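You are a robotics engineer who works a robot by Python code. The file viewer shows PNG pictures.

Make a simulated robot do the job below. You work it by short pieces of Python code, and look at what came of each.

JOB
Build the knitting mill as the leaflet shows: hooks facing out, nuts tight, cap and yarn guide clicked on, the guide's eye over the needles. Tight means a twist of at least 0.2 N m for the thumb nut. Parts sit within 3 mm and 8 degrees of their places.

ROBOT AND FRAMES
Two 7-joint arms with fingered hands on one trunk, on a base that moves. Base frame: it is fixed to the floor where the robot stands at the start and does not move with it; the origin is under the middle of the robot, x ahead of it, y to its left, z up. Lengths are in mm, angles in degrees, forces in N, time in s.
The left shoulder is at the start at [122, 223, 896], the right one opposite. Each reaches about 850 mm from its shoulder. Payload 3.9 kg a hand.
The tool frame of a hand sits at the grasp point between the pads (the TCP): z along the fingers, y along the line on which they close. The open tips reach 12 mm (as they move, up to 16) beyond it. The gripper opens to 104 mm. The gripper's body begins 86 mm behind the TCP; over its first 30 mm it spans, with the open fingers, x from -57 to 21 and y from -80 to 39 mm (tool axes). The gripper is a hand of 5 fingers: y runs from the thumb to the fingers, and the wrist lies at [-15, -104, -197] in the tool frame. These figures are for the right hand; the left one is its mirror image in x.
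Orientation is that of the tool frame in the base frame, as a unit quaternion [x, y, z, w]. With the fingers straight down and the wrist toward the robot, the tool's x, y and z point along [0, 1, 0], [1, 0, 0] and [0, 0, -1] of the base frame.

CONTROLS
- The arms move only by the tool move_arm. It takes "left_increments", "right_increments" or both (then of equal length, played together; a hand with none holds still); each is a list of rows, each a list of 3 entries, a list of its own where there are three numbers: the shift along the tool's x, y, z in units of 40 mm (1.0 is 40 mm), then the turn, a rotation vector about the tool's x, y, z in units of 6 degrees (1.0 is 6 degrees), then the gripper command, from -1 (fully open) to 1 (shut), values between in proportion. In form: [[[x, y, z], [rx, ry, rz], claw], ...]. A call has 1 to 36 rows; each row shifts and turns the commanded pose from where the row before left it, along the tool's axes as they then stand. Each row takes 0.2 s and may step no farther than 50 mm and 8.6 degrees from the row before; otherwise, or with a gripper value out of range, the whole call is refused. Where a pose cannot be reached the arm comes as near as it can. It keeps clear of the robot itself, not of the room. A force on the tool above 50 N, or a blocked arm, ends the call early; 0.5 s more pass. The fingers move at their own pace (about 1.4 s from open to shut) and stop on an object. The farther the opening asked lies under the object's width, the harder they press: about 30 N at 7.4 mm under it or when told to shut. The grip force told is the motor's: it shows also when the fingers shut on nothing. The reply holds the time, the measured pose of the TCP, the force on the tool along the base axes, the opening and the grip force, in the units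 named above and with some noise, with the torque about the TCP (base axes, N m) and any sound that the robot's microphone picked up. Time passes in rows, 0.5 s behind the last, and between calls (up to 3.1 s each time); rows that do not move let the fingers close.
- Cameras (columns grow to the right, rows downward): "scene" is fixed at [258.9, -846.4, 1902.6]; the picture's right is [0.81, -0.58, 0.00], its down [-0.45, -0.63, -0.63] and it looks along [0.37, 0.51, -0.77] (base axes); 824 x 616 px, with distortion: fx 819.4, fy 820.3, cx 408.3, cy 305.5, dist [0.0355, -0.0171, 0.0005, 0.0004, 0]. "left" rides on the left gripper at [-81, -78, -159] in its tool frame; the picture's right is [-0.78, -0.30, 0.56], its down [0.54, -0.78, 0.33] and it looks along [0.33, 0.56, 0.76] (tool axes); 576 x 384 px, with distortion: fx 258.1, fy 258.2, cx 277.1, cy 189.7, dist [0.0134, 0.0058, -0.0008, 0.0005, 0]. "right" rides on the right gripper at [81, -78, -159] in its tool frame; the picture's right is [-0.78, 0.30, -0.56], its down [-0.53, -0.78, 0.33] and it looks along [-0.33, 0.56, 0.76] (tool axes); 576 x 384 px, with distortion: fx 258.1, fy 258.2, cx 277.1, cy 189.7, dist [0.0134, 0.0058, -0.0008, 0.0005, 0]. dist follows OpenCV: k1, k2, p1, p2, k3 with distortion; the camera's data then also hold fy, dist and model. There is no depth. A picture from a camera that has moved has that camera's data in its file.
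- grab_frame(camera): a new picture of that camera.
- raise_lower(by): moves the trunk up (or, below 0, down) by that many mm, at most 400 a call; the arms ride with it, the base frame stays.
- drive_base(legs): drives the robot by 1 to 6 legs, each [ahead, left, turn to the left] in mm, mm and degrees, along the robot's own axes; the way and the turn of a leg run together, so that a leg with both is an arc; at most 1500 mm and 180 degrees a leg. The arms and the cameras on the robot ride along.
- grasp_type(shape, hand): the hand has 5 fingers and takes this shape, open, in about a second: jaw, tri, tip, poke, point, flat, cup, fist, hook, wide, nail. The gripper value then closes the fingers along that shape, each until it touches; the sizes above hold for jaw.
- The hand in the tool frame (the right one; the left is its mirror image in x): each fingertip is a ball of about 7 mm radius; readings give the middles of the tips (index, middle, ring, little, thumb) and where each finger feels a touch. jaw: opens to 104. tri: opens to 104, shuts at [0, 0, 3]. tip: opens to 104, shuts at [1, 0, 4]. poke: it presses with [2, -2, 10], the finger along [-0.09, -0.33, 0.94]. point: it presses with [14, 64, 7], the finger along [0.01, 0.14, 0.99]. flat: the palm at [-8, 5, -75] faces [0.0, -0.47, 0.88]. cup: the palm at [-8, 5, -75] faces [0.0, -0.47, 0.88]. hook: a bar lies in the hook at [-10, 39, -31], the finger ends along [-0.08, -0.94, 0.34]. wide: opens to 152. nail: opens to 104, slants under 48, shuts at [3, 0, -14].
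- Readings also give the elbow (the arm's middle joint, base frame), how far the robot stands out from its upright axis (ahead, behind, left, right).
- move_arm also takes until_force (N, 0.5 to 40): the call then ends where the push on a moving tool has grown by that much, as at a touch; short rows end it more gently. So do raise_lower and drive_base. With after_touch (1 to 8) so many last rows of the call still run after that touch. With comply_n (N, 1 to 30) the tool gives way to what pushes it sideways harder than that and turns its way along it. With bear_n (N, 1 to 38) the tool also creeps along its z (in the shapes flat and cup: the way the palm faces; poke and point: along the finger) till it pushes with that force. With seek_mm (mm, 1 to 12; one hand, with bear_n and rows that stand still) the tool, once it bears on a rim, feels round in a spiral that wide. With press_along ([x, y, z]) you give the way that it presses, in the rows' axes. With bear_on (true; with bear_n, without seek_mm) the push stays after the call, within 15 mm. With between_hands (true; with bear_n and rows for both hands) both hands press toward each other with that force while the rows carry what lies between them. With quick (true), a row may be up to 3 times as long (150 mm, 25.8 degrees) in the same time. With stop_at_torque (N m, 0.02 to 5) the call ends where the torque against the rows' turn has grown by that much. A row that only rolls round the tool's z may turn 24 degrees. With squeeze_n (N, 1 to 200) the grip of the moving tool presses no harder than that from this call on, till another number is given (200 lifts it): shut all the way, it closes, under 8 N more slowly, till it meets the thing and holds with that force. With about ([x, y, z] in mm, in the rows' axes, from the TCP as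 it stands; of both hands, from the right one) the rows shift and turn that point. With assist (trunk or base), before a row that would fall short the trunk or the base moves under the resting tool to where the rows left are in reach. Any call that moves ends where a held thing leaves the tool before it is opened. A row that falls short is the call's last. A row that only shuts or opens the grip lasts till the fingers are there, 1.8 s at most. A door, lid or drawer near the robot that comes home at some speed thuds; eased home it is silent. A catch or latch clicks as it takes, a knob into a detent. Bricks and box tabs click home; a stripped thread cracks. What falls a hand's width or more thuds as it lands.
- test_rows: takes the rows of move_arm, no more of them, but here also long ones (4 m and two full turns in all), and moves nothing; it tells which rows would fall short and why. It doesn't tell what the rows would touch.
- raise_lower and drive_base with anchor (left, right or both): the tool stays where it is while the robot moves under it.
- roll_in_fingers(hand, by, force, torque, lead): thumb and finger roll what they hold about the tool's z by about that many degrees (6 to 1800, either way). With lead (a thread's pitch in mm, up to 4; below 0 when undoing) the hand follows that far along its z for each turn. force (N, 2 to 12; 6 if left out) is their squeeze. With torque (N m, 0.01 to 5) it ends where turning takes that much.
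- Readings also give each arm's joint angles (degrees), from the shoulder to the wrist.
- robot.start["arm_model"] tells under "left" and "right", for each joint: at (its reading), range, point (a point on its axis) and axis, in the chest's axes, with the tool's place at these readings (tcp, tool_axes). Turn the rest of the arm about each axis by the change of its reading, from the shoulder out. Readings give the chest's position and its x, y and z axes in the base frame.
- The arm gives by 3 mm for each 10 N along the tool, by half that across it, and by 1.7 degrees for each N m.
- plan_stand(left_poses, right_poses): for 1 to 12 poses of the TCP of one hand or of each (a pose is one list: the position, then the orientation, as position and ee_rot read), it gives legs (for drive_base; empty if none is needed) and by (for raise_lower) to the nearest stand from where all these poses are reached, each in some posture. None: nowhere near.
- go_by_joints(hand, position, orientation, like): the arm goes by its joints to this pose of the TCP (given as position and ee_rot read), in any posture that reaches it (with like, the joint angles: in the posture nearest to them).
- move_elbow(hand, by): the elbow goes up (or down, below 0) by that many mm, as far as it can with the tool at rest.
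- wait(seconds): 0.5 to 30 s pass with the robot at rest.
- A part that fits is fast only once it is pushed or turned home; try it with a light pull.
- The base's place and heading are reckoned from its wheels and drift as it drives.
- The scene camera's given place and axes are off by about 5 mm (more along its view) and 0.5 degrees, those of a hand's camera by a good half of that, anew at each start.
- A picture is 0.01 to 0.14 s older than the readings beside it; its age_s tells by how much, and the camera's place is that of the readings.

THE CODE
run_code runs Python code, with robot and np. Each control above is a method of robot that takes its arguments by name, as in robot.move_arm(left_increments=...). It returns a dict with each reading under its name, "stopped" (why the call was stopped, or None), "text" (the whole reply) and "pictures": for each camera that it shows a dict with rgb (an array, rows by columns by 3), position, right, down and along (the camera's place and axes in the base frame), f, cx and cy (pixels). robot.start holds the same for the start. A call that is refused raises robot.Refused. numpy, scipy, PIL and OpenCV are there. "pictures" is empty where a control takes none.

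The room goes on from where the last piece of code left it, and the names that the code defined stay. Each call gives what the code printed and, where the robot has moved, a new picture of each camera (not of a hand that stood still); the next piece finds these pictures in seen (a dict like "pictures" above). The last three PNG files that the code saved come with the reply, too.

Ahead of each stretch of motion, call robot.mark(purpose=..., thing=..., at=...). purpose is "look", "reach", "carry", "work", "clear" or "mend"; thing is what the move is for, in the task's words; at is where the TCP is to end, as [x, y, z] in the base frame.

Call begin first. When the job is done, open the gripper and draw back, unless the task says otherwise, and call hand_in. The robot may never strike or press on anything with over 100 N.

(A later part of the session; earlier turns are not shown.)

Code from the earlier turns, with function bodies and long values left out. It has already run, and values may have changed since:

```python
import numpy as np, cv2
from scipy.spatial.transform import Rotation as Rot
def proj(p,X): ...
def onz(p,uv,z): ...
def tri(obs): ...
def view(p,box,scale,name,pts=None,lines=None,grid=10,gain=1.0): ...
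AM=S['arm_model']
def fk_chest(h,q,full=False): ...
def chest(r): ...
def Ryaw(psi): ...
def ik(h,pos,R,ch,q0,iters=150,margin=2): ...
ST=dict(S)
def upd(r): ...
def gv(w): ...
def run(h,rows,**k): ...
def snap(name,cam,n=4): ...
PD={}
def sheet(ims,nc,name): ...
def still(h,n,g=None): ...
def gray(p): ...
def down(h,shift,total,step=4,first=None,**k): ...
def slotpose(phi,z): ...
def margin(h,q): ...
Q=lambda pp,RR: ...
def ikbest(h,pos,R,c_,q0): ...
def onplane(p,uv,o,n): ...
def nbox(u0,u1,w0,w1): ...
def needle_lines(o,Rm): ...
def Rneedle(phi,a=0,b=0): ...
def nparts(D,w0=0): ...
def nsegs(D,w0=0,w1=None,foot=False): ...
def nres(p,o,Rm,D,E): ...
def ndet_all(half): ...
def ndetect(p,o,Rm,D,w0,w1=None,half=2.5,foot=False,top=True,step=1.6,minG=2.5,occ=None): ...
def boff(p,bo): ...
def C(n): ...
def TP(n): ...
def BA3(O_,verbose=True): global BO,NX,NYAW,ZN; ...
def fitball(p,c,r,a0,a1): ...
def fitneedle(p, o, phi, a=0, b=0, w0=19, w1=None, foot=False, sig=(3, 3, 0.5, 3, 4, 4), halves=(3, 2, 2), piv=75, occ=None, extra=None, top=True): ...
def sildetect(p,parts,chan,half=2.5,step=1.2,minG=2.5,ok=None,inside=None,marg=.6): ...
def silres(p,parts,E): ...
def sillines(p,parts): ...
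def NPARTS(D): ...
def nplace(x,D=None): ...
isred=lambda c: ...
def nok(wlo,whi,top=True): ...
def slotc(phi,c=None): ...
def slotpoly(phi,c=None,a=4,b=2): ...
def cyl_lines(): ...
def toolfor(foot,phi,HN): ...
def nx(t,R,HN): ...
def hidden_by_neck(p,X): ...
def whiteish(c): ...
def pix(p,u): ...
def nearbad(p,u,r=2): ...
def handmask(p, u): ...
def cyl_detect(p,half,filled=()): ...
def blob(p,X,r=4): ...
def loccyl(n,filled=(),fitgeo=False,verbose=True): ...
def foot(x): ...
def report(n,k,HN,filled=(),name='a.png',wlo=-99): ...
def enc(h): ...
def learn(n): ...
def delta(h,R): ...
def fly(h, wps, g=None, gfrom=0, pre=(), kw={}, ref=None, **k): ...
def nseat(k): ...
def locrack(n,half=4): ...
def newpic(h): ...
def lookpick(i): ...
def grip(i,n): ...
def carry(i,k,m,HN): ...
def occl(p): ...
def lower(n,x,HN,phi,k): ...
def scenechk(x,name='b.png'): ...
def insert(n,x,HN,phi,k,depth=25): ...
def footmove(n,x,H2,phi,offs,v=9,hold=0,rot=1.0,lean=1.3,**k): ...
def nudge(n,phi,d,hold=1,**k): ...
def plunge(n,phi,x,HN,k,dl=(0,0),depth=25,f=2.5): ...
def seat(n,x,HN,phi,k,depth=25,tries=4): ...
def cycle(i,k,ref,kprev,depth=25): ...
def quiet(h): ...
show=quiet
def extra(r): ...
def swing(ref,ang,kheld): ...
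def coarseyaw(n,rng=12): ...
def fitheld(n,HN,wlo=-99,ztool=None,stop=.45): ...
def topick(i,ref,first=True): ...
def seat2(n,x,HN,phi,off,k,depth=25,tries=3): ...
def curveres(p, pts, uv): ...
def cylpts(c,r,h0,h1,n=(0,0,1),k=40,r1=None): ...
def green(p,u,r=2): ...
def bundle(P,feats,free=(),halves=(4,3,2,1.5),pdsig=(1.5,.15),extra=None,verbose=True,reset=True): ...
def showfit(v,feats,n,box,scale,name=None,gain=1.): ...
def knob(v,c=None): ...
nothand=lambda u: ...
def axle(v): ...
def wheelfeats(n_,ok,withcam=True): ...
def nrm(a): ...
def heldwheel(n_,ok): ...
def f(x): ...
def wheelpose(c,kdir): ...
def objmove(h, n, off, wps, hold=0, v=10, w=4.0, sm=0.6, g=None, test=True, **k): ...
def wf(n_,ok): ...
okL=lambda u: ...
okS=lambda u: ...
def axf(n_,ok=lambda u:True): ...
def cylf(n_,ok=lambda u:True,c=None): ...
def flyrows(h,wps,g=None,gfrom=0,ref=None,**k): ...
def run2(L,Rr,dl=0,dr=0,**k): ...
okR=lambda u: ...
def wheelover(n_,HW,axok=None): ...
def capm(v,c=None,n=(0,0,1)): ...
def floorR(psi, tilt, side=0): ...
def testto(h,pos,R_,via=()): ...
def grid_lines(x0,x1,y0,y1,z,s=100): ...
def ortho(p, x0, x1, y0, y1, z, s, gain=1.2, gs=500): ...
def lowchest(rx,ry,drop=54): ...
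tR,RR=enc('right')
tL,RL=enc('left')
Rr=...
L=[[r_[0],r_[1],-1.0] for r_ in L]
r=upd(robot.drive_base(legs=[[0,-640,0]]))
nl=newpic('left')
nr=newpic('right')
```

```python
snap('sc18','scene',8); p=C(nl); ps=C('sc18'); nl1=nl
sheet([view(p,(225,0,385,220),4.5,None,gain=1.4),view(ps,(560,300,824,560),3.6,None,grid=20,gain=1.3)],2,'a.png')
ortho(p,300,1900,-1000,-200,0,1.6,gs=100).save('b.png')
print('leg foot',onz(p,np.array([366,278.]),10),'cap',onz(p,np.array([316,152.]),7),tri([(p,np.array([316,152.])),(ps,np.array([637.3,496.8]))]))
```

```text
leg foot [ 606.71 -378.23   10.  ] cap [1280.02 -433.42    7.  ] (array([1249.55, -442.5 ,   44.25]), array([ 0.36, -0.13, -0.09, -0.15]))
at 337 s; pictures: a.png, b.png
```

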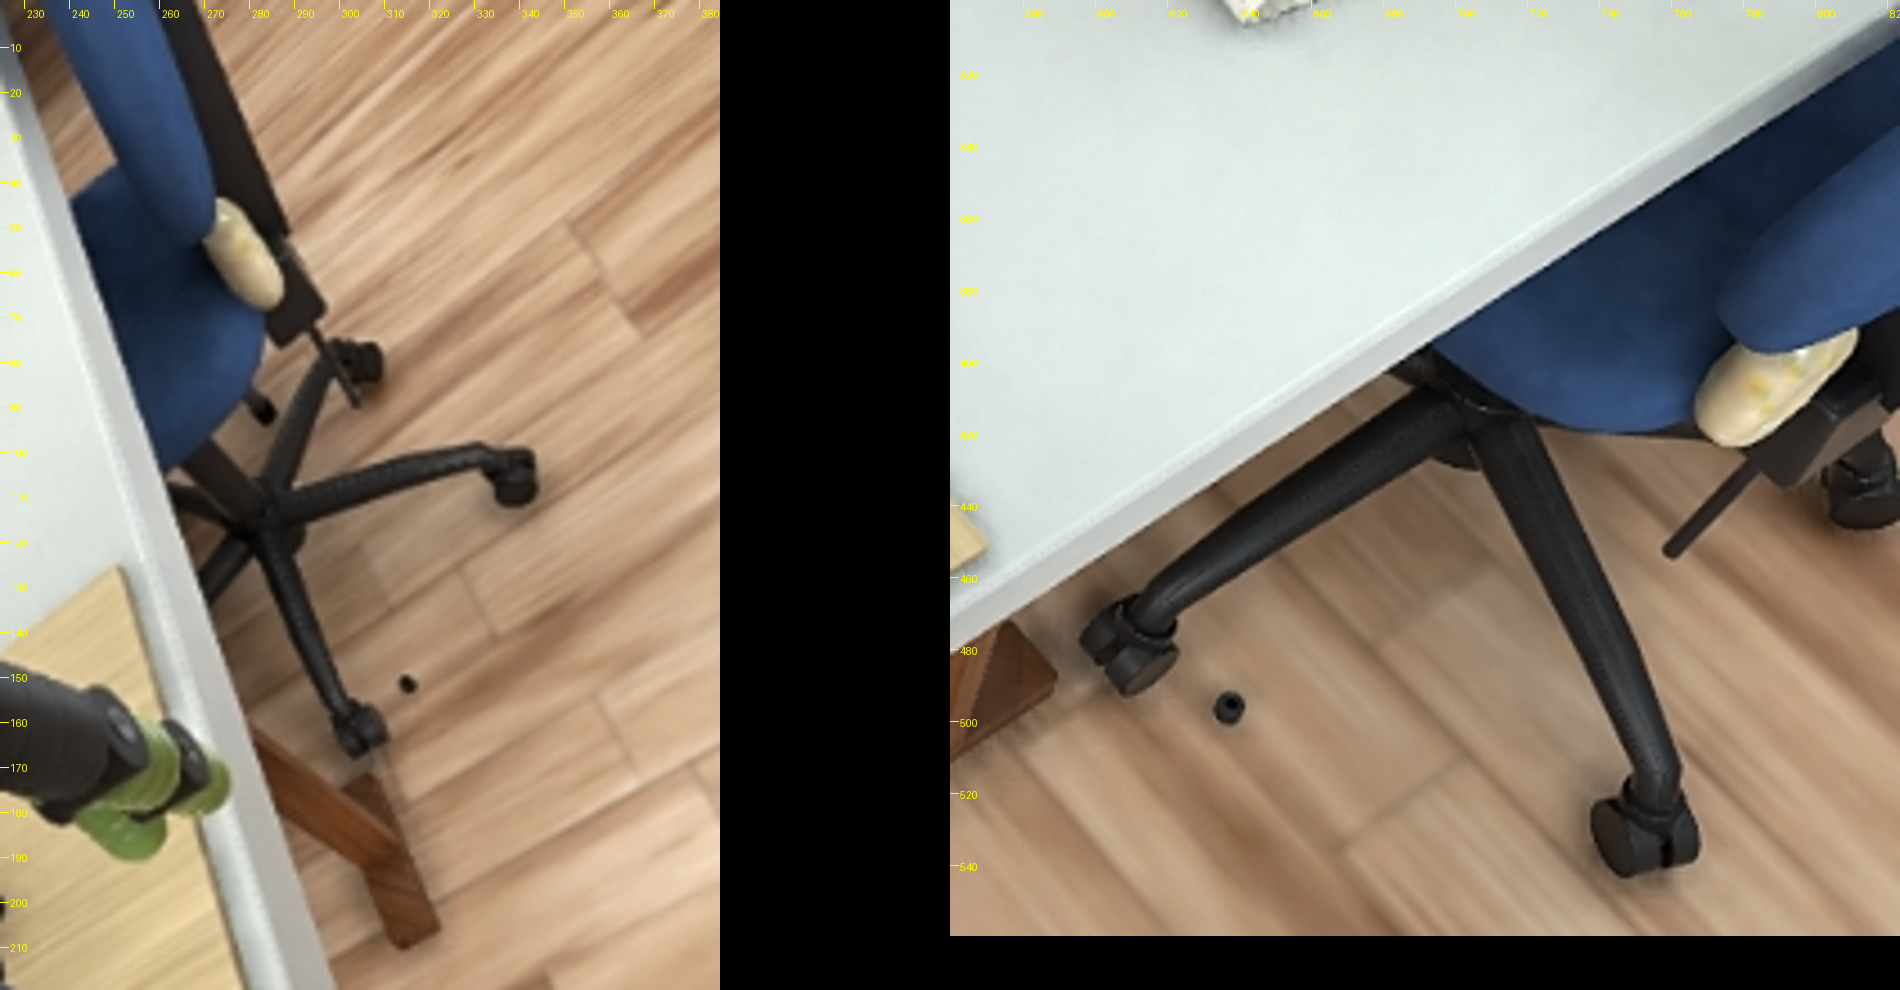

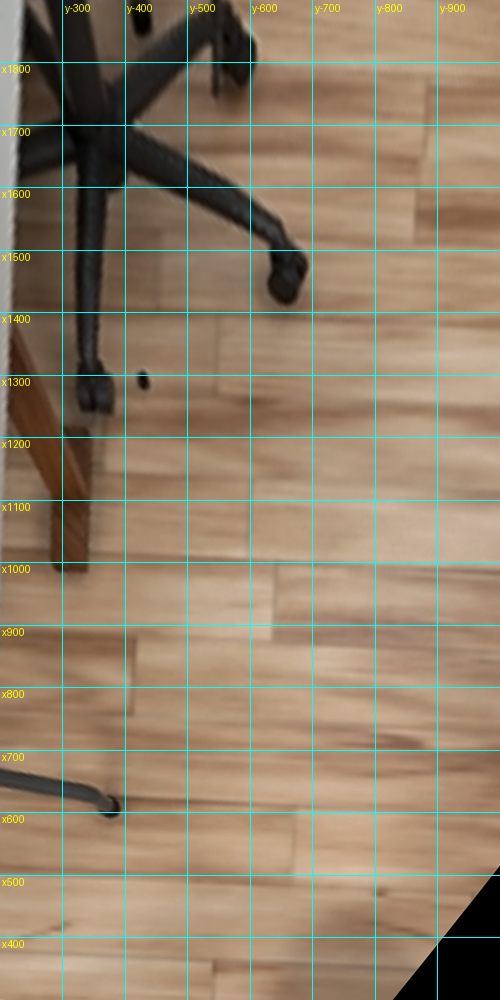

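```python
for nm,a,b in(('lever tip',(304,89.5),(760,453)),('foam near',(284.5,66.5),(773,420)),('caster1',(305,162),(611,480)),('caster2',(339.5,107),(753,531)),('hub',(283,113),(706,418)),('backrest low',(266,53),(780,393))):
    print(nm,*tri([(p,np.array(a,float)),(ps,np.array(b,float))]))
seatL=np.array([(262,104),(268,98.5),(276,91),(281,83),(283,73)],float); seatS=np.array([(695,396),(706,404),(720,414),(740,419),(765,418)],float)
for z in(420,460,500):
    print(z,'L',onz(p,seatL,z)[:,:2].round().tolist(),'\n    S',onz(ps,seatS,z)[:,:2].round().tolist())
```

```text
lever tip [1443.22 -571.53  249.44] [ 0.88 -0.26 -0.18 -0.37]
foam near [1374.99 -572.32  458.54] [ 1.44 -0.51 -0.36 -0.64]
caster1 [1216.64 -378.12   68.74] [ 1.13 -0.53 -0.34 -0.46]
caster2 [1418.77 -661.38   28.92] [ 0.88 -0.11 -0.1  -0.37]
hub [1433.77 -431.02  223.68] [ 2.38 -1.08 -0.67 -0.96]
backrest low [1354.41 -559.03  563.42] [ 3.66 -1.46 -1.05 -1.66]
420 L [[1339.0, -401.0], [1341.0, -436.0], [1345.0, -481.0], [1365.0, -516.0], [1409.0, -543.0]] 
    S [[1318.0, -432.0], [1321.0, -459.0], [1326.0, -493.0], [1351.0, -525.0], [1395.0, -554.0]]
460 L [[1284.0, -415.0], [1286.0, -448.0], [1290.0, -491.0], [1308.0, -523.0], [1350.0, -549.0]] 
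    S [[1289.0, -443.0], [1293.0, -470.0], [1297.0, -503.0], [1321.0, -534.0], [1364.0, -562.0]]
500 L [[1230.0, -429.0], [1231.0, -460.0], [1235.0, -500.0], [1252.0, -531.0], [1291.0, -555.0]] 
    S [[1260.0, -455.0], [1264.0, -480.0], [1268.0, -512.0], [1291.0, -543.0], [1333.0, -570.0]]
at 337 s; pictures: none, as the robot has not moved
```

```python
def armpts(h,q,ch):
    p_,R_,pts,axs=fk_chest(h,np.array(q,float),True); cp,cR=ch; W=lambda a:cR@a+cp; Rw=cR@R_; tw=W(p_); s=1 if h=='right' else -1
    S,E,Wr=W(pts[1]),W(pts[3]),W(pts[5]); out=[(S+(E-S)*f,58 if f in(0,1) else 52,'upper') for f in np.linspace(0,1,8)]+[(E+(Wr-E)*f,46,'fore') for f in np.linspace(0,1,8)]+[(Wr,62,'wrist')]
    for a,r_,nm in(((-15,-60,-130),48,'hand'),((-18,-10,-95),42,'hand'),((-25,15,-55),25,'curl'),((0,45,-40),18,'fing'),((0,-45,-45),18,'thumb'),((0,25,3),10,'tip'),((0,-25,3),10,'tip'),((81,-78,-159),28,'cam')):
        out.append((tw+Rw@(np.array(a,float)*[s,1,1]),r_,nm))
    return out,tw,Rw
def dtable(X):
    ye=-478-(X[0]-415)*.043; d=np.array([max(415-X[0],0),max(ye-X[1],0),max(X[2]-760,724-X[2],0)]); return np.linalg.norm(d)
def dbase(X,rob): r_=max(np.hypot(*(X[:2]-rob))-292,0); return np.hypot(r_,max(X[2]-240,0))
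def clear(h,q,ch,rob):
    o,tw,Rw=armpts(h,q,ch); a=min((dtable(X)-r_,nm) for X,r_,nm in o); b=min((dbase(X,rob)-r_,nm) for X,r_,nm in o); return a,b,tw,Rw
ch=chest(ST); rob=np.array(ST['robot x, y, heading'][:2]); qn=np.array(ST['left_joint angles'])
sh=ch[0]+ch[1]@np.array(AM['left']['point'][1]); print(sh)
posH=np.r_[sh[:2]+[75,150],170]; RH=floorR(85,14)
qH,e,el=ik('left',posH,RH,ch,np.array([-5,12,5,75,-15,-45,100.]),iters=300); print(qH,e,el,posH)
for f in np.linspace(0,1,11):
    a,b,tw,Rw=clear('left',qn+(qH-qn)*f,ch,rob); print(round(f,1),tw.round(),(round(a[0]),a[1]),(round(b[0]),b[1]))
```

```text
[ 124.29 -614.63  903.85]
[ -6.75  10.8    3.26  73.39 -17.45 -44.1   99.73] 4.2801951889407296e-05 [ -17.29 -553.73  614.06] [ 199.29 -464.63  170.  ]
0.0 [ 480. -558.  948.] (190, 'tip') (606, 'upper')
0.1 [ 545. -582.  924.] (155, 'upper') (606, 'upper')
0.2 [ 605. -601.  884.] (102, 'upper') (606, 'upper')
0.3 [ 654. -612.  827.] (50, 'upper') (590, 'upper')
0.4 [ 688. -611.  752.] (14, 'fore') (538, 'upper')
0.5 [ 701. -599.  658.] (-43, 'fore') (469, 'upper')
0.6 [ 683. -576.  547.] (-12, 'fore') (402, 'upper')
0.7 [ 626. -546.  429.] (56, 'wrist') (344, 'upper')
0.8 [ 525. -514.  316.] (149, 'wrist') (290, 'hand')
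0.9 [ 381. -486.  224.] (245, 'wrist') (172, 'hand')
1.0 [ 199. -465.  170.] (299, 'upper') (74, 'hand')
at 337 s; pictures: none, as the robot has not moved
```

```python
def pathclear(h,qa,qb,ch,rob,N=11):
    A=[];T=[]
    for f in np.linspace(0,1,N):
        a,b,tw,Rw=clear(h,qa+(qb-qa)*f,ch,rob); A.append(min(a[0],b[0]+40)); T.append(tw)
    T=np.array(T); d=T[-1]-T[0]; d/=np.linalg.norm(d); dev=np.linalg.norm((T-T[0])-np.outer((T-T[0])@d,d),axis=1).max()
    return min(A),dev,T
best=[]
for f in(.4,.5,.6):
    for dq2 in(0,-12,-24):
        for dq3 in(0,-12,-25):
            for dq4 in(0,15):
                qv=qn+(qH-qn)*f+[0,dq2,dq3,dq4,0,0,0]
                c1,d1,T1=pathclear('left',qn,qv,ch,rob); c2,d2,T2=pathclear('left',qv,qH,ch,rob)
                best.append((round(min(c1,c2)),round(max(d1,d2)),f,dq2,dq3,dq4,T1[-1].round().tolist(),round(min(T1[:,1].min(),T2[:,1].min()))))
for b in sorted(best,reverse=True)[:14]: print(b)
```

```text
(-1, 159, 0.4, 0, -25, 15, [562.0, -717.0, 627.0], -724)
(-3, 131, 0.5, 0, -25, 15, [570.0, -742.0, 570.0], -742)
(-5, 168, 0.5, -12, 0, 15, [650.0, -771.0, 744.0], -771)
(-5, 142, 0.5, 0, -12, 15, [627.0, -712.0, 650.0], -712)
(-6, 126, 0.6, -12, -25, 15, [545.0, -865.0, 542.0], -865)
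(-7, 128, 0.6, -12, 0, 15, [663.0, -745.0, 653.0], -748)
(-7, 105, 0.6, 0, -25, 15, [563.0, -753.0, 505.0], -753)
(-8, 125, 0.6, -12, -12, 15, [614.0, -811.0, 600.0], -811)
(-9, 174, 0.4, 0, -12, 15, [608.0, -705.0, 713.0], -705)
(-9, 160, 0.5, -12, -12, 15, [606.0, -818.0, 675.0], -818)
(-10, 155, 0.5, -12, -25, 15, [545.0, -852.0, 600.0], -852)
(-11, 207, 0.4, -12, 0, 15, [616.0, -780.0, 809.0], -780)
(-11, 193, 0.4, -12, -12, 15, [583.0, -808.0, 730.0], -808)
(-12, 180, 0.4, -12, -25, 15, [535.0, -822.0, 647.0], -823)
at 337 s; pictures: none, as the robot has not moved
```

```python
rng=np.random.default_rng(1); lim=np.array(AM['left']['range'])
def score(qv):
    c1,d1,T1=pathclear('left',qn,qv,ch,rob,9); c2,d2,T2=pathclear('left',qv,qH,ch,rob,9)
    T=np.r_[T1,T2]; L_=np.linalg.norm(np.diff(T,axis=0),axis=1).sum()
    return min(c1,c2,75)-max(0,max(d1,d2)-170)-.02*L_-max(0,-900-T[:,1].min()),min(c1,c2),max(d1,d2),L_,T1[-1]
qb=qn+(qH-qn)*.5; sb=score(qb)
for it in range(260):
    qv=np.clip(qb+rng.normal(0,1,7)*[18,14,18,14,14,14,10]*(1 if it<160 else .4),lim[:,0]+8,lim[:,1]-8); s_=score(qv)
    if s_[0]>sb[0]: qb,sb=qv,s_
print(qb.round(),sb)
for qa_,qb_ in((qn,qb),(qb,qH)):
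    for f in np.linspace(0,1,6):
        a,b,tw,Rw=clear('left',qa_+(qb_-qa_)*f,ch,rob); print(round(f,1),tw.round(),(round(a[0]),a[1]),(round(b[0]),b[1]))
```

```text
[ 58.  56. -64. 136.  -9. -85.  53.] (np.float64(22.832130774887617), np.float64(43.79563102746383), np.float64(139.94223788078853), np.float64(1048.1750126288105), array([ 537.74, -597.97,  634.11]))
0.0 [ 480. -558.  948.] (190, 'tip') (606, 'upper')
0.2 [ 536. -548.  876.] (120, 'tip') (606, 'upper')
0.4 [ 568. -546.  803.] (62, 'tip') (606, 'upper')
0.6 [ 578. -554.  735.] (49, 'curl') (577, 'tip')
0.8 [ 567. -572.  677.] (41, 'fore') (516, 'cam')
1.0 [ 538. -598.  634.] (67, 'fore') (445, 'cam')
0.0 [ 538. -598.  634.] (67, 'fore') (445, 'cam')
0.2 [ 570. -604.  573.] (62, 'fore') (424, 'thumb')
0.4 [ 572. -583.  487.] (87, 'fore') (373, 'thumb')
0.6 [ 523. -541.  377.] (134, 'wrist') (294, 'thumb')
0.8 [ 402. -494.  260.] (224, 'wrist') (188, 'hand')
1.0 [ 199. -465.  170.] (299, 'upper') (74, 'hand')
at 337 s; pictures: none, as the robot has not moved
```

```python
def score(qv):
    c1,d1,T1=pathclear('left',qn,qv,ch,rob,9); c2,d2,T2=pathclear('left',qv,qH,ch,rob,9)
    T=np.r_[T1,T2]; L_=np.linalg.norm(np.diff(T,axis=0),axis=1).sum()
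    return min(c1,c2,95)-max(0,max(d1,d2)-165)-.01*L_-max(0,-900-T[:,1].min()),min(c1,c2),max(d1,d2),L_,T1[-1]
sb=score(qb)
for it in range(700):
    qv=np.clip(qb+rng.normal(0,1,7)*[12,10,12,10,20,14,14]*(1 if it%2 else .35),lim[:,0]+6,lim[:,1]-6); s_=score(qv)
    if s_[0]>sb[0]: qb,sb=qv,s_
print(qb.round(),sb)
for qa_,qb_ in((qn,qb),(qb,qH)):
    for f in np.linspace(0,1,6):
        a,b,tw,Rw=clear('left',qa_+(qb_-qa_)*f,ch,rob); print(round(f,1),tw.round(),(round(a[0]),a[1]),(round(b[0]),b[1]))
```

```text
[ 65.  62. -76. 138.   1. -69.  52.] (np.float64(40.83050022884621), np.float64(51.86396790979755), np.float64(154.31825508808774), np.float64(1103.3467680951342), array([ 500.78, -636.7 ,  597.63]))
0.0 [ 480. -558.  948.] (190, 'tip') (606, 'upper')
0.2 [ 534. -553.  871.] (118, 'tip') (606, 'upper')
0.4 [ 562. -555.  791.] (66, 'tip') (606, 'upper')
0.6 [ 565. -570.  716.] (55, 'curl') (552, 'tip')
0.8 [ 544. -597.  649.] (49, 'fore') (480, 'tip')
1.0 [ 501. -637.  598.] (73, 'fore') (408, 'tip')
0.0 [ 501. -637.  598.] (73, 'fore') (408, 'tip')
0.2 [ 550. -652.  558.] (58, 'fore') (395, 'tip')
0.4 [ 573. -633.  493.] (81, 'fore') (365, 'thumb')
0.6 [ 542. -579.  391.] (132, 'wrist') (299, 'thumb')
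0.8 [ 423. -512.  267.] (218, 'wrist') (194, 'hand')
1.0 [ 199. -465.  170.] (299, 'upper') (74, 'hand')
at 337 s; pictures: none, as the robot has not moved
```

```python
robot.mark(purpose='mend',thing='cap',at=[1269,-435,15])
r=upd(robot.drive_base(legs=[[-120,-15,-.6]])); print(ST['robot x, y, heading'],r['stopped'])
def jpose(h,q):
    o,tw,Rw=armpts(h,q,chest(ST)); return tw,Rw
def goq(h,q):
    tw,Rw=jpose(h,q); r=upd(robot.go_by_joints(hand=h,position=tw.tolist(),orientation=Rot.from_matrix(Rw).as_quat().tolist(),like=[float(a) for a in q])); show(h); extra(r); print(r['stopped'],ST[h+'_elbow'],ST['stands out']); return r
goq('left',qb)
```

```text
[-113.3, -854.1, -0.2] None
left [ 385.24 -657.47  596.48] yaw -29.5 F [0.8, -0.7, -0.5] w 98.1 grip 0.0 q [ 62  62 -73 138   0 -69  51] 
None [120.3, -350.5, 776.7] [650.0, 456.0, 571.0, 477.0]
at 343 s; pictures: scene, right, left
```

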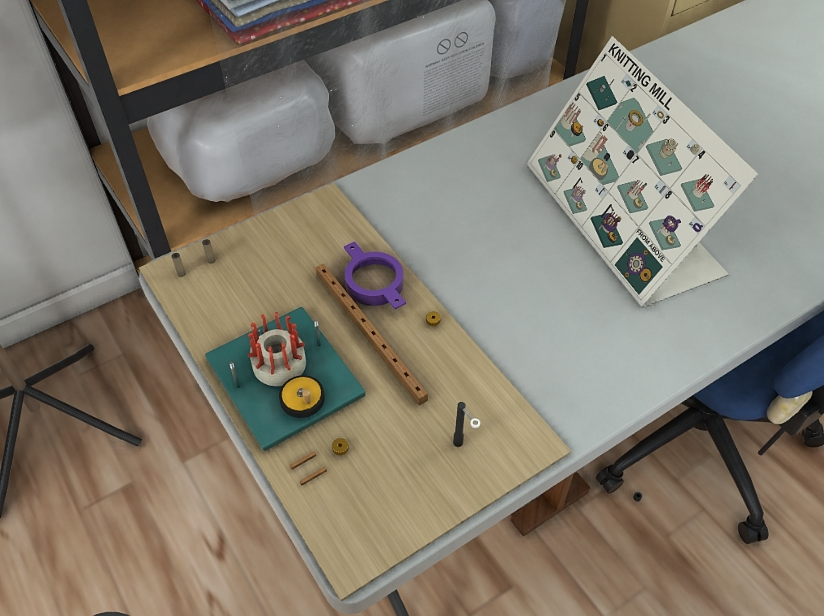

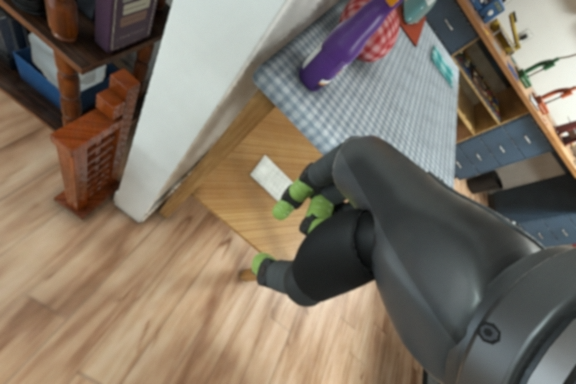

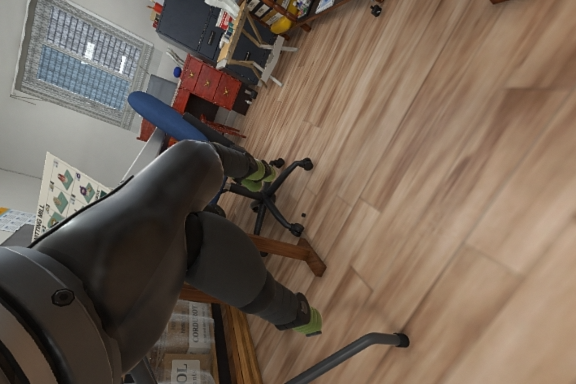

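```python
nl2=newpic('left'); p2=C(nl2); p=C(nl1)
sheet([view(p2,(110,70,340,290),4,None,gain=1.3,grid=20),view(p,(200,0,400,220),4,None,gain=1.3,grid=20)],2,'a.png')
print(p2['position'],onz(p2,np.array([303.3,214.]),7),onz(p2,np.array([402.,340.]),10))
def ell(v): # backrest as a flat ellipsoid
    u,w=np.meshgrid(np.linspace(0,2*np.pi,24),np.linspace(-1.4,1.4,9)); X=np.c_[(np.cos(u)*np.cos(w)).ravel()*v[3],np.sin(w).ravel()*v[5],(np.sin(u)*np.cos(w)).ravel()*v[4]]
    return Rot.from_euler('zx',[v[6],v[7]],degrees=True).apply(X)+v[:3]
goq('left',qH); print(ST['left_fingertips'])
```

```text
[ 226.88 -723.97  686.39] [1293.38 -436.11    7.  ] [ 602.64 -381.98   10.  ]
left [  85.36 -481.76  170.03] yaw 84.0 F [-0.3, -1.1, 0.6] w 98.1 grip 0.1 q [ -7  13   1  73 -17 -44 102] 
None [-135.5, -560.3, 617.5] [650.0, 456.0, 457.0, 476.0]
[[-8.5, 58.4, 3.0], [8.7, 58.8, 4.3], [24.7, -6.9, -54.6], [35.7, -8.0, -62.3], [-0.7, -58.5, 1.7]]
at 346 s; pictures: scene, left, a.png
```

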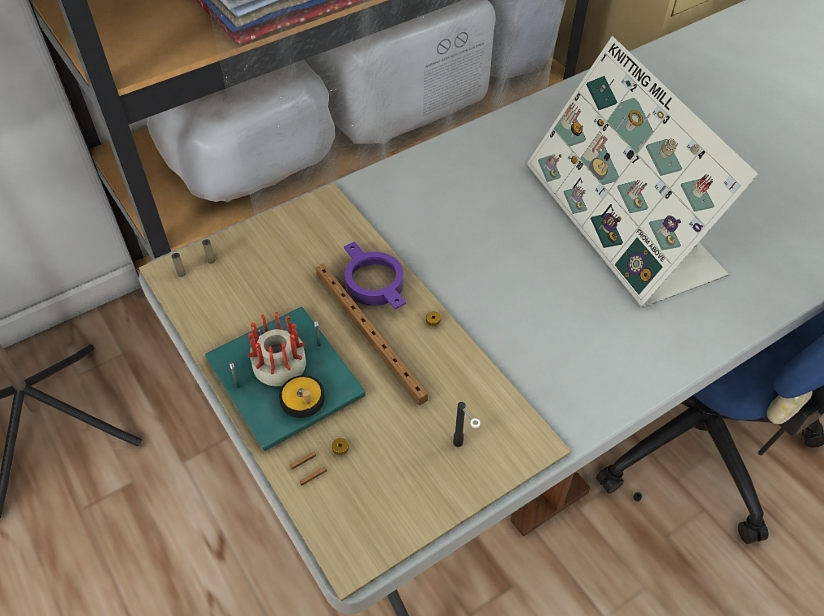

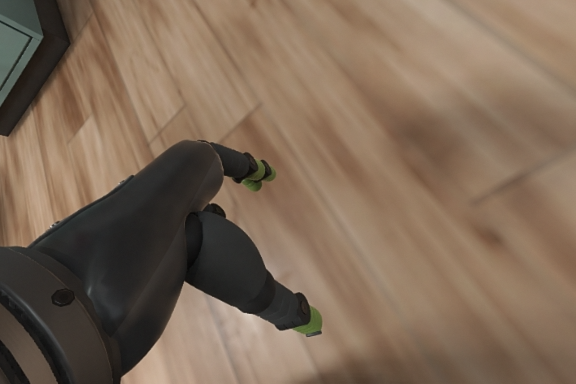

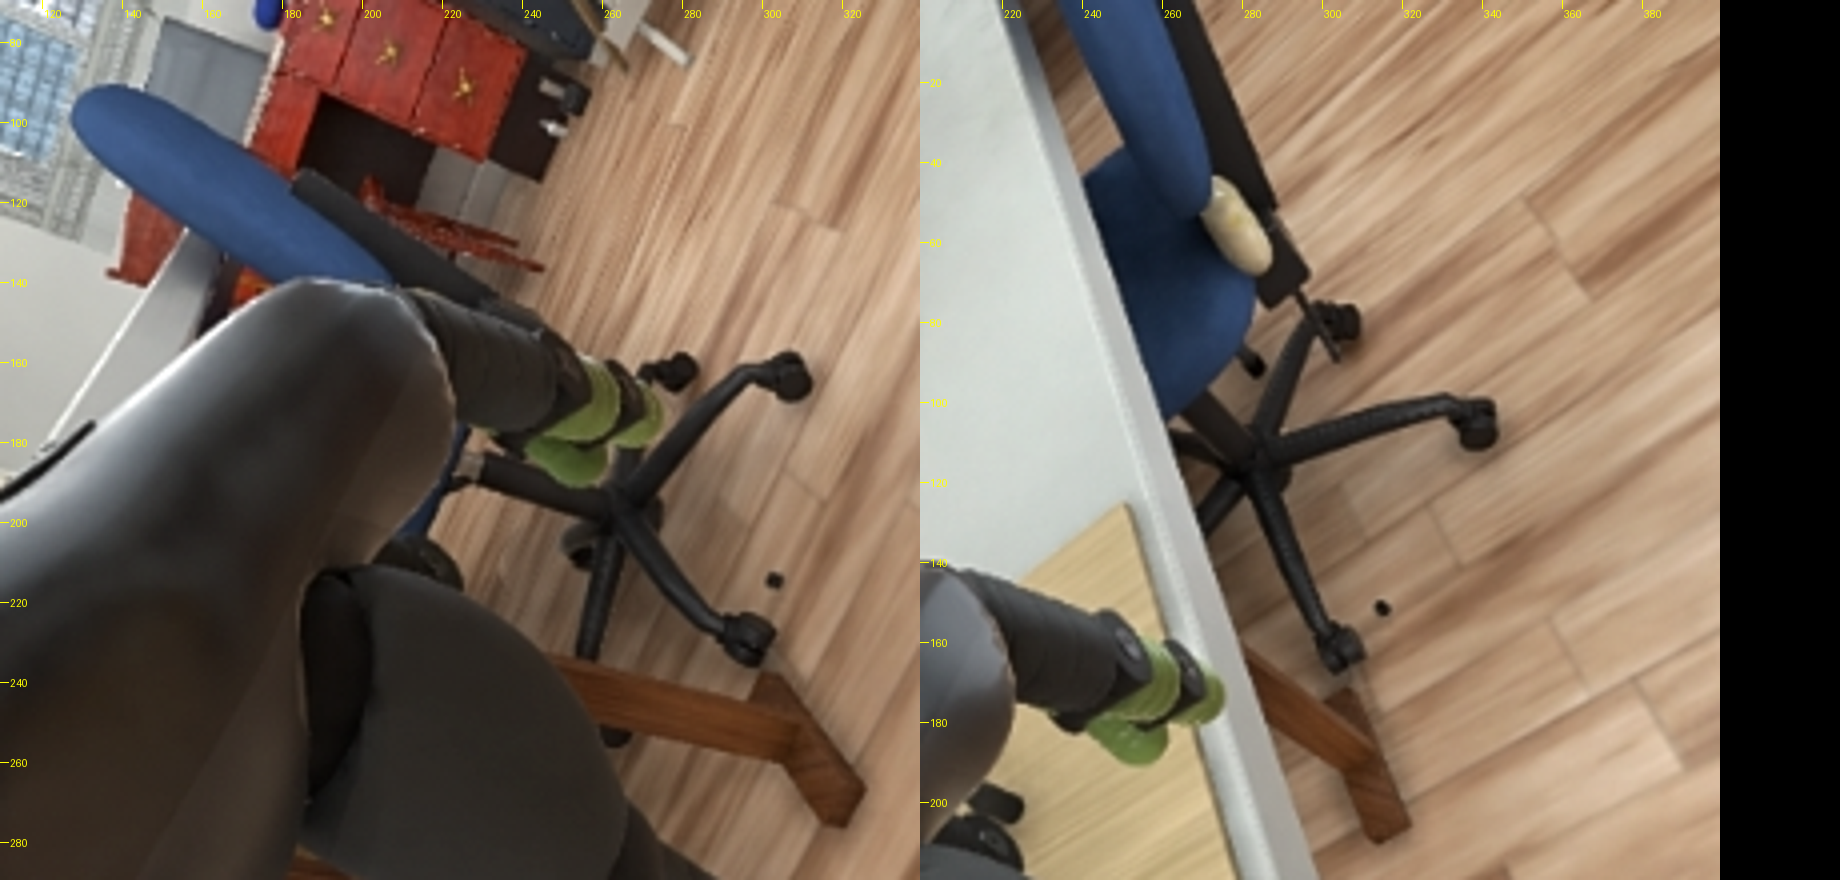

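```python
robot.mark(purpose='mend',thing='cap',at=[1269,-435,15])
run('left',still('left',1,gv(44)))
r=upd(robot.raise_lower(by=ST['trunk travel left (down, up)'][0])); show('left'); extra(r); print(r['stopped'],ST['trunk travel left (down, up)'],ST['chest position'],ST['chest axes'],ST['stands out'],ST['robot x, y, heading'])
ch=chest(ST); sh=ch[0]+ch[1]@np.array(AM['left']['point'][1]); print('shoulder',sh,sh[:2]-ST['robot x, y, heading'][:2])
```

```text
left [  85.35 -481.83  169.94] yaw 84.0 F [-0.5, -0.5, 0.3] w 43.4 grip 0.0 q [ -7  13   1  73 -17 -44 102] 
  >> left_mean force: [0.05, 0.03, 0.15] | right_mean force: [0.09, 0.05, 0.04]
left [  85.89 -481.78  113.94] yaw 84.0 F [0.5, 0.6, 0.6] w 44.6 grip 0.1 q [ -1  -6  27  81 -17 -39  72] 
None [0.0, 391.0] [7.6, -854.1, 845.3] [[0.8594, -0.0033, -0.5113], [0.0041, 1.0, 0.0004], [0.5113, -0.0024, 0.8594]] [648.0, 466.0, 445.0, 487.0] [-113.3, -854.1, -0.2]
shoulder [  40.06 -630.12  826.04] [153.36 223.98]
at 349 s; pictures: scene, right, left
```

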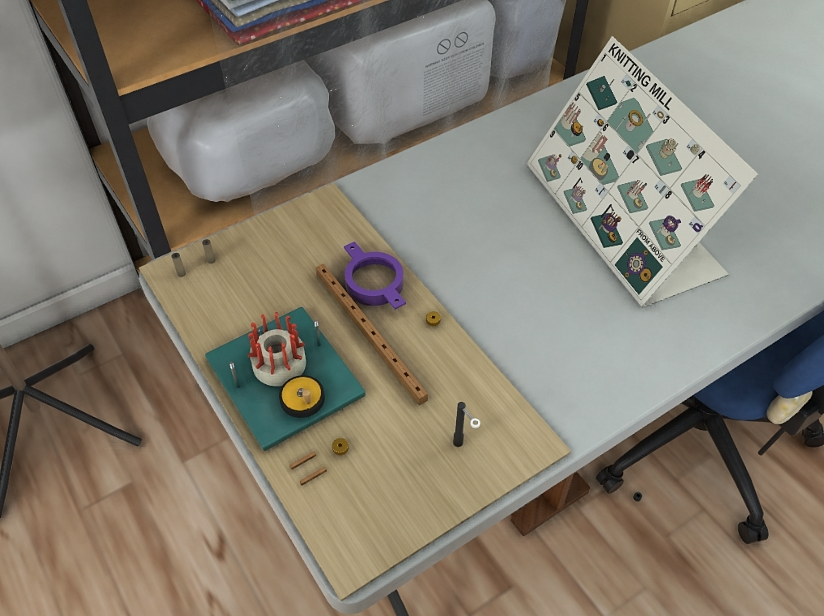

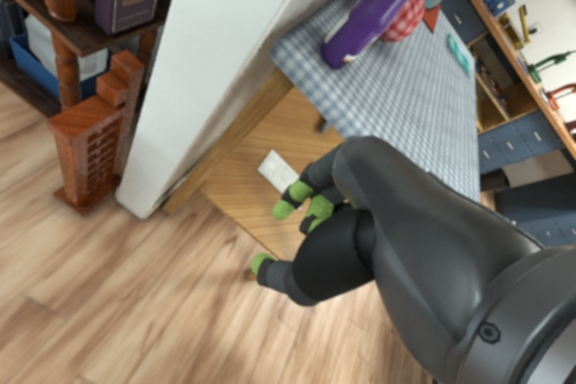

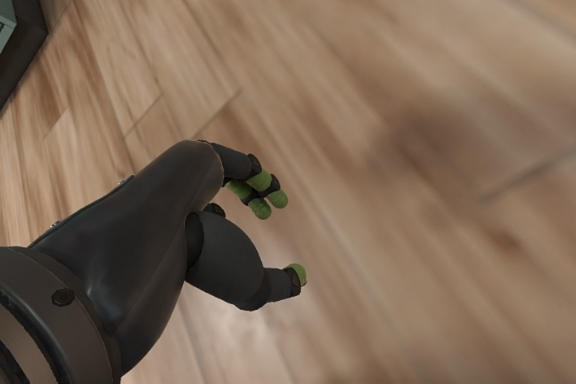

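```python
qn=np.array(ST['left_joint angles'])
for off in((95,190),(100,200),(110,210)):
    for tl in(5,8,12):
        q,e,el=ik('left',np.r_[sh[:2]+off,12],floorR(85,tl),ch,qn,iters=400); print(off,tl,q.round(),round(e,4))
x,y,hd=ST['robot x, y, heading']
r=upd(robot.drive_base(legs=[[940-x,-868-y,-hd]])); show('left'); extra(r); print(r['stopped'],ST['robot x, y, heading'],ST['stands out'])
nl3=newpic('left'); snap('sc19','scene',6)
```

```text
(95, 190) 5 [ 27.   1.  40.  28. -83. -19. 125.] 0.0007
(95, 190) 8 [ 27.   2.  41.  30. -69. -17. 110.] 0.0001
(95, 190) 12 [ 25.   4.  37.  31. -47. -18.  93.] 0.0005
(100, 200) 5 [ 28.   3.  39.  25. -83. -19. 126.] 0.0001
(100, 200) 8 [ 28.   3.  40.  27. -69. -17. 111.] 0.0002
(100, 200) 12 [ 27.   5.  36.  28. -47. -17.  94.] 0.0001
(110, 210) 5 [ 31.   6.  36.  20. -84. -19. 129.] 0.0004
(110, 210) 8 [ 30.   6.  38.  23. -70. -17. 114.] 0.0006
(110, 210) 12 [ 29.   7.  35.  24. -48. -17.  96.] 0.0003
left [1131.82 -528.56  114.48] yaw 82.0 F [-0.5, 0.4, 0.6] w 44.6 grip 0.0 q [ -1  -6  27  81 -17 -39  72] 
None [923.8, -892.9, -2.5] [650.0, 466.0, 445.0, 487.0]
at 355 s; pictures: scene, right, left
```

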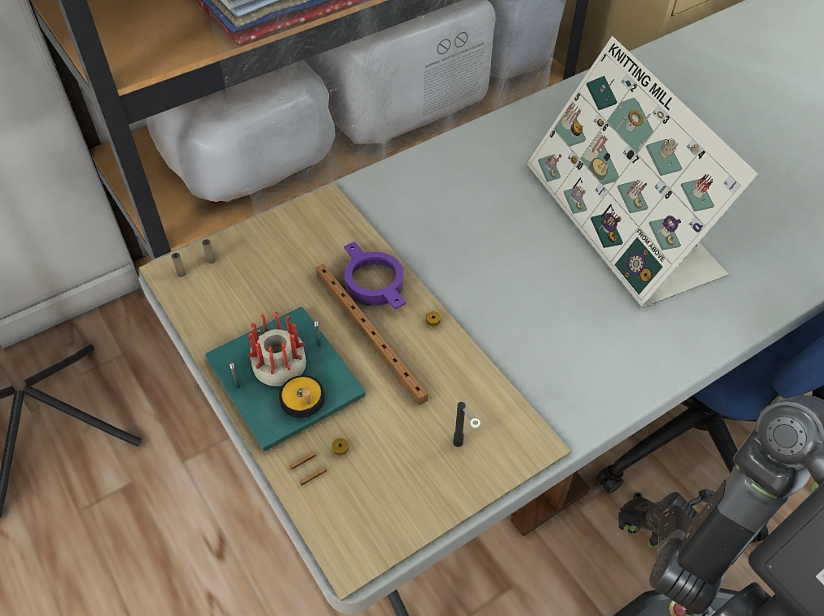

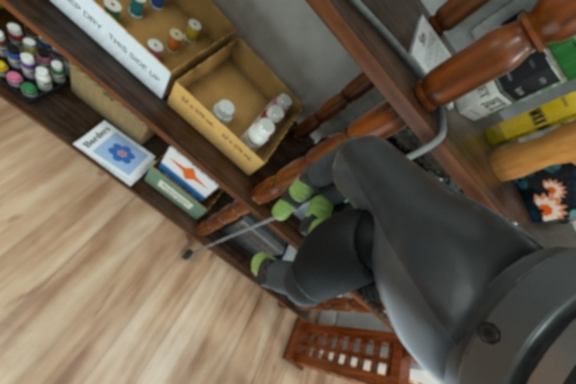

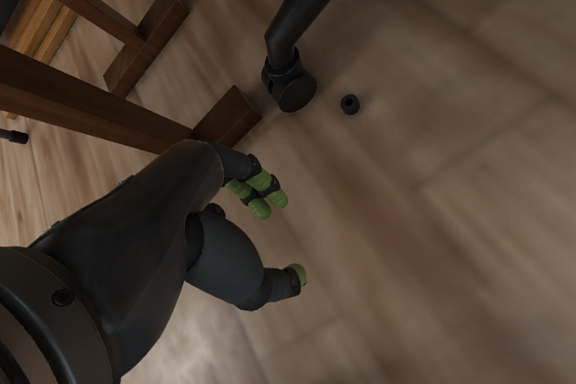

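```python
PD[nl3]=np.zeros(6); p=C(nl3); ps=C('sc19')
X=onz(p,np.array([348.5,101.]),14); print('cap top',X,p['position'])
def capup(v): return [cylpts(np.r_[v['c'][:2],0],9.2,v['c'][2]-12.5,v['c'][2],k=32)]
fe=[dict(n=nl3,kind='s',f=capup,chan=[.33,.33,.33],step=1.,minG=2)]
v=bundle(dict(c=(X,[10,10,3])),fe,halves=(4,3,2,1.5)); capO=v['c'].copy()
u=proj(p,v['c'])[0]; im=showfit(v,fe,nl3,(int(u[0])-22,int(u[1])-20,int(u[0])+22,int(u[1])+24),16,gain=2.5)
o,tw,Rw=armpts('left',ST['left_joint angles'],chest(ST)); t,R=TP(nl3)
tips=[t+R@np.array(a) for a in ST['left_fingertips']]
sheet([im,view(ps,(590,380,824,616),3.2,None,pts=[o[0][0],o[7][0],o[16][0]]+tips,grid=20,gain=1.3)],2,'a.png')
ortho(p,1050,1500,-650,-250,0,.6,gain=1.8,gs=50).save('b.png'); print('shoulder',o[0][0])
```

```text
cap top [1246.02 -432.42   14.  ] [1209.02 -581.58  284.94]
   c [1244.56 -436.08   19.41] +- [0.23 0.86 1.59]
   feats [('l_107', 's', 41, 0.06)]
shoulder [1081.93 -674.77  825.06]
at 355 s; pictures: a.png, b.png
```

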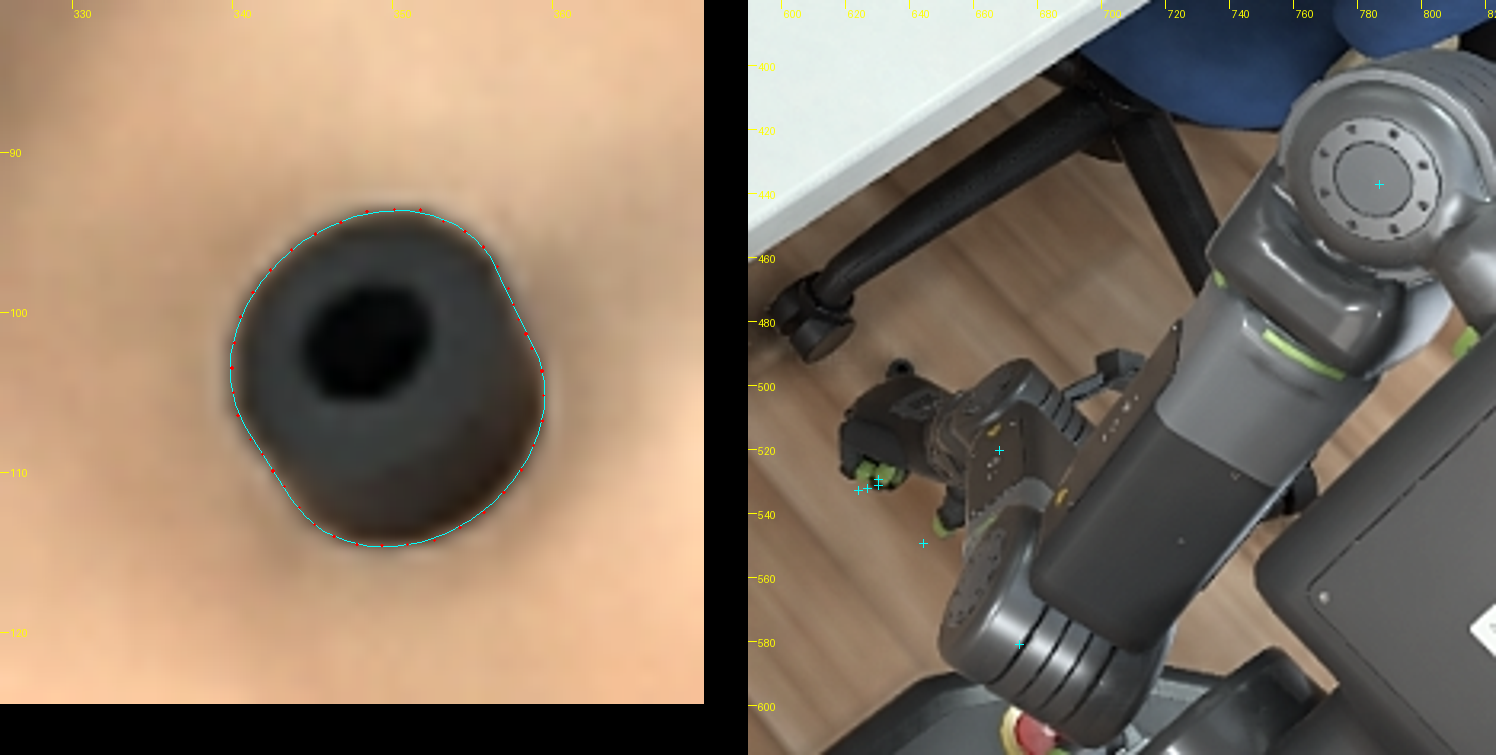

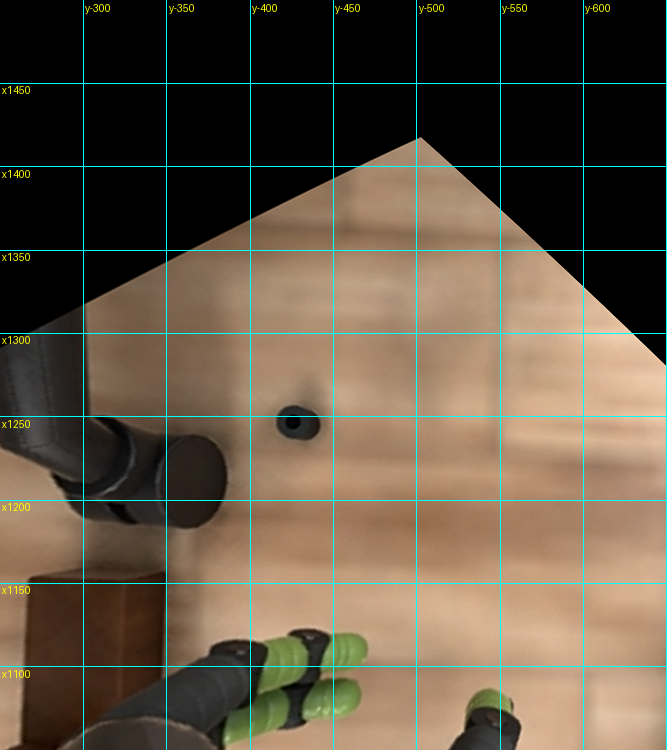

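```python
robot.mark(purpose='mend',thing='cap',at=[1246,-435,15])
r=upd(robot.drive_base(legs=[[58,42,0]])); show('left'); print(r['stopped'],ST['robot x, y, heading'])
def loccapF(n_,X0):
    PD[n_]=np.zeros(6); fe=[dict(n=n_,kind='s',f=capup,chan=[.33,.33,.33],step=1.,minG=2)]
    v=bundle(dict(c=(X0,[10,10,3])),fe,halves=(8,5,3,2,1.5)); t,R=TP(n_); print('cap top in tool',R.T@(v['c']-t),'enc',enc('left')[0])
    u=proj(C(n_),v['c'])[0]; showfit(v,fe,n_,(int(u[0])-60,int(u[1])-50,int(u[0])+60,int(u[1])+60),8,'a.png',gain=2.); return v['c']
n=newpic('left'); capO=loccapF(n,capO)
t,R=TP(n); Rf=floorR(86,10); tg=np.r_[capO[:2],0]+[0,-14,62]
objmove('left',n,[0,0,0],[(np.r_[tg[:2]+[-8,-12],85],Rf),(tg,Rf,10)],v=16,g=gv(36),until_force=6)
n=newpic('left'); capO=loccapF(n,capO); print(ST['left_fingertips'],ST['left_elbow'])
```

```text
left [1190.73 -491.42  114.09] yaw 82.0 F [0.2, 0.4, 0.5] w 44.6 grip 0.0 q [ -1  -6  27  81 -17 -39  72] 
None [977.8, -854.7, -2.3]
   c [1243.2  -437.97   19.43] +- [0.17 0.64 1.61]
   feats [('l_108', 's', 38, 0.06)]
cap top in tool [-44.07  81.97  77.05] enc [1190.36 -491.26  113.59]
left [1243.94 -451.07   62.72] yaw 85.9 F [0.2, -1.1, -0.1] w 36.1 grip 0.1 q [ 11   8  12  58 -26 -37 100] 
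  >> left_touch: [-, [9.7, 58.3, -34.6], -, -, -]
   c [1245.07 -437.57   18.53] +- [0.41 0.39 1.14]
   feats [('l_109', 's', 42, 0.1)]
cap top in tool [ 0.54 21.6  41.13] enc [1242.77 -450.83   61.36]
[[-8.9, 24.4, 4.3], [9.3, 25.5, 4.0], [24.7, -6.9, -54.6], [37.0, -8.3, -62.0], [-0.3, -24.6, 3.2]] [1048.7, -585.8, 515.7]
at 360 s; pictures: scene, right, left, a.png
```

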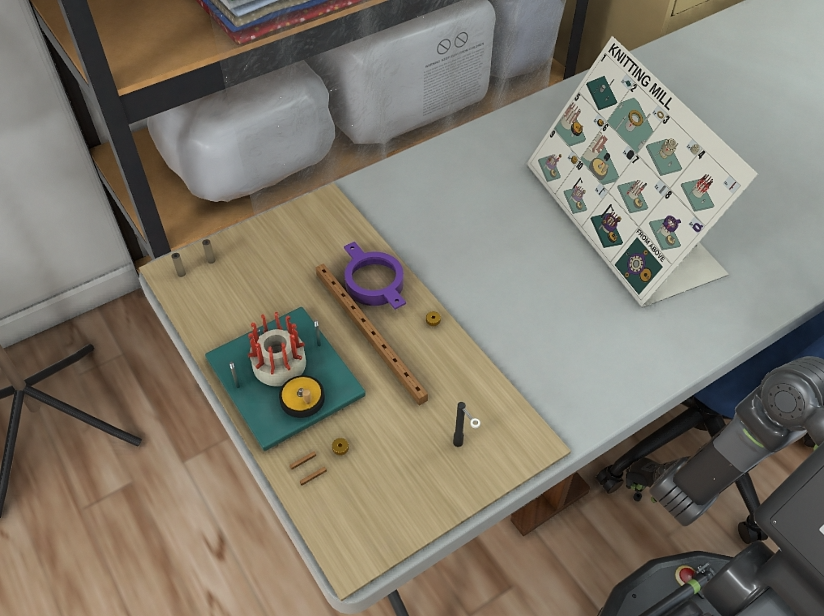

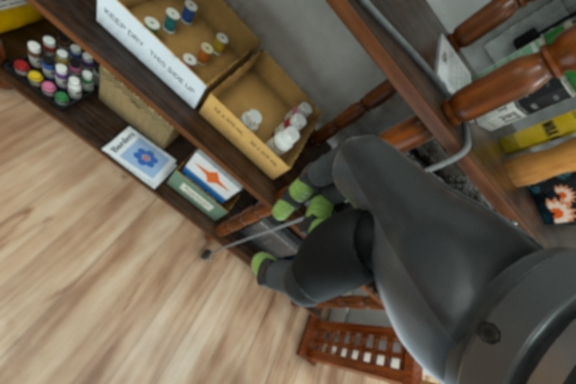

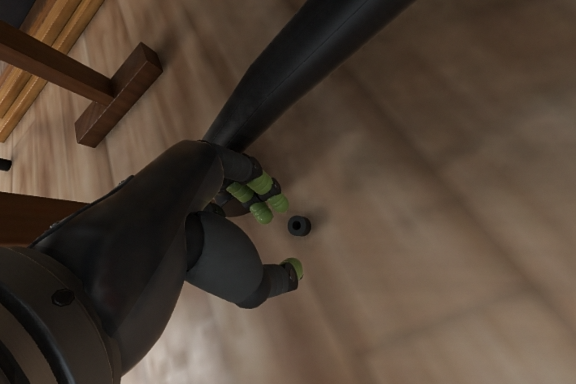

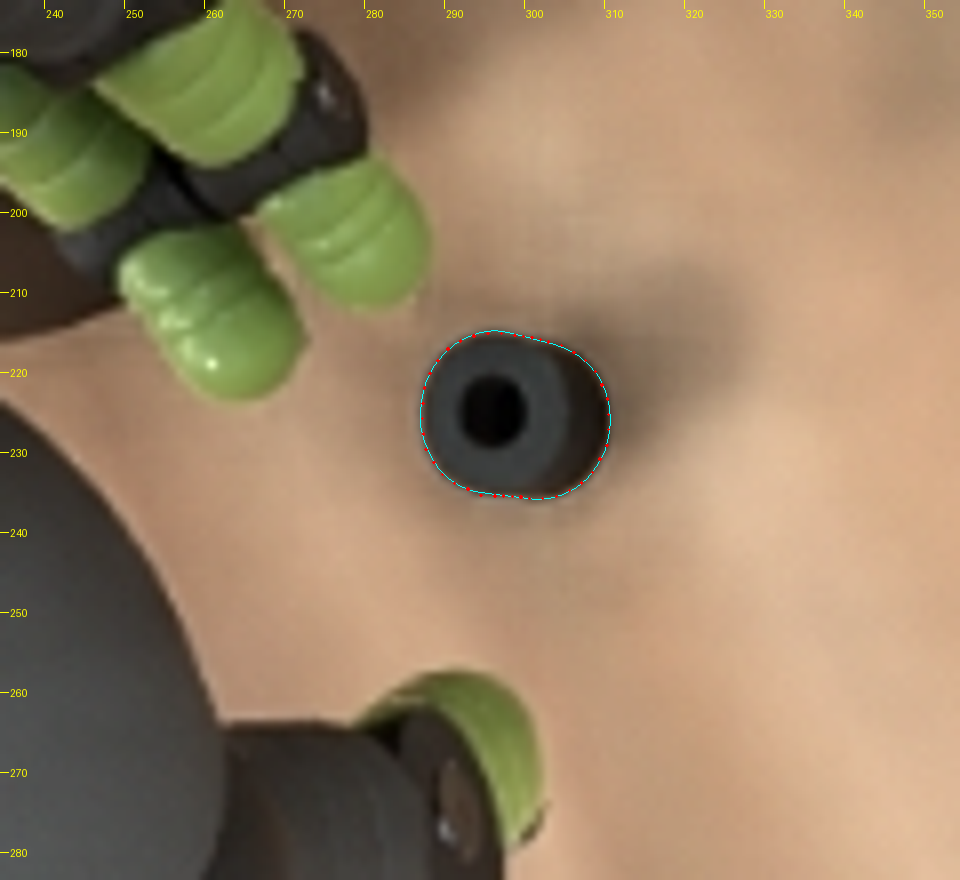

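```python
t,R=TP(n); Rf=floorR(86,9)
objmove('left',n,[0,0,0],[(t+[0,-4,-3],Rf),(np.r_[1244.5,t[1]-4,40],Rf),(np.r_[1244.5,t[1]-1,33],Rf)],v=6,until_force=5)
n=newpic('left'); capO=loccapF(n,capO); print(ST['left_fingertips'],ST['left_elbow'])
```

```text
left [1243.57 -451.77   31.72] yaw 86.0 F [0.5, -0.3, 0.0] w 36.4 grip 0.1 q [ 17   9   8  43 -33 -32 112] 
  >> left_touch: [-, [7.3, 23.0, 11.8], -, -, -]
   c [1246.03 -437.61   18.94] +- [0.5  0.44 1.23]
   feats [('l_110', 's', 31, 0.09)]
cap top in tool [-0.77 16.85 10.18] enc [1242.35 -451.96   31.53]
[[-8.9, 24.4, 4.3], [9.3, 25.5, 4.0], [24.7, -6.9, -54.6], [37.0, -8.3, -62.0], [-0.3, -24.6, 3.2]] [1087.4, -578.6, 507.2]
at 362 s; pictures: scene, left, a.png
```

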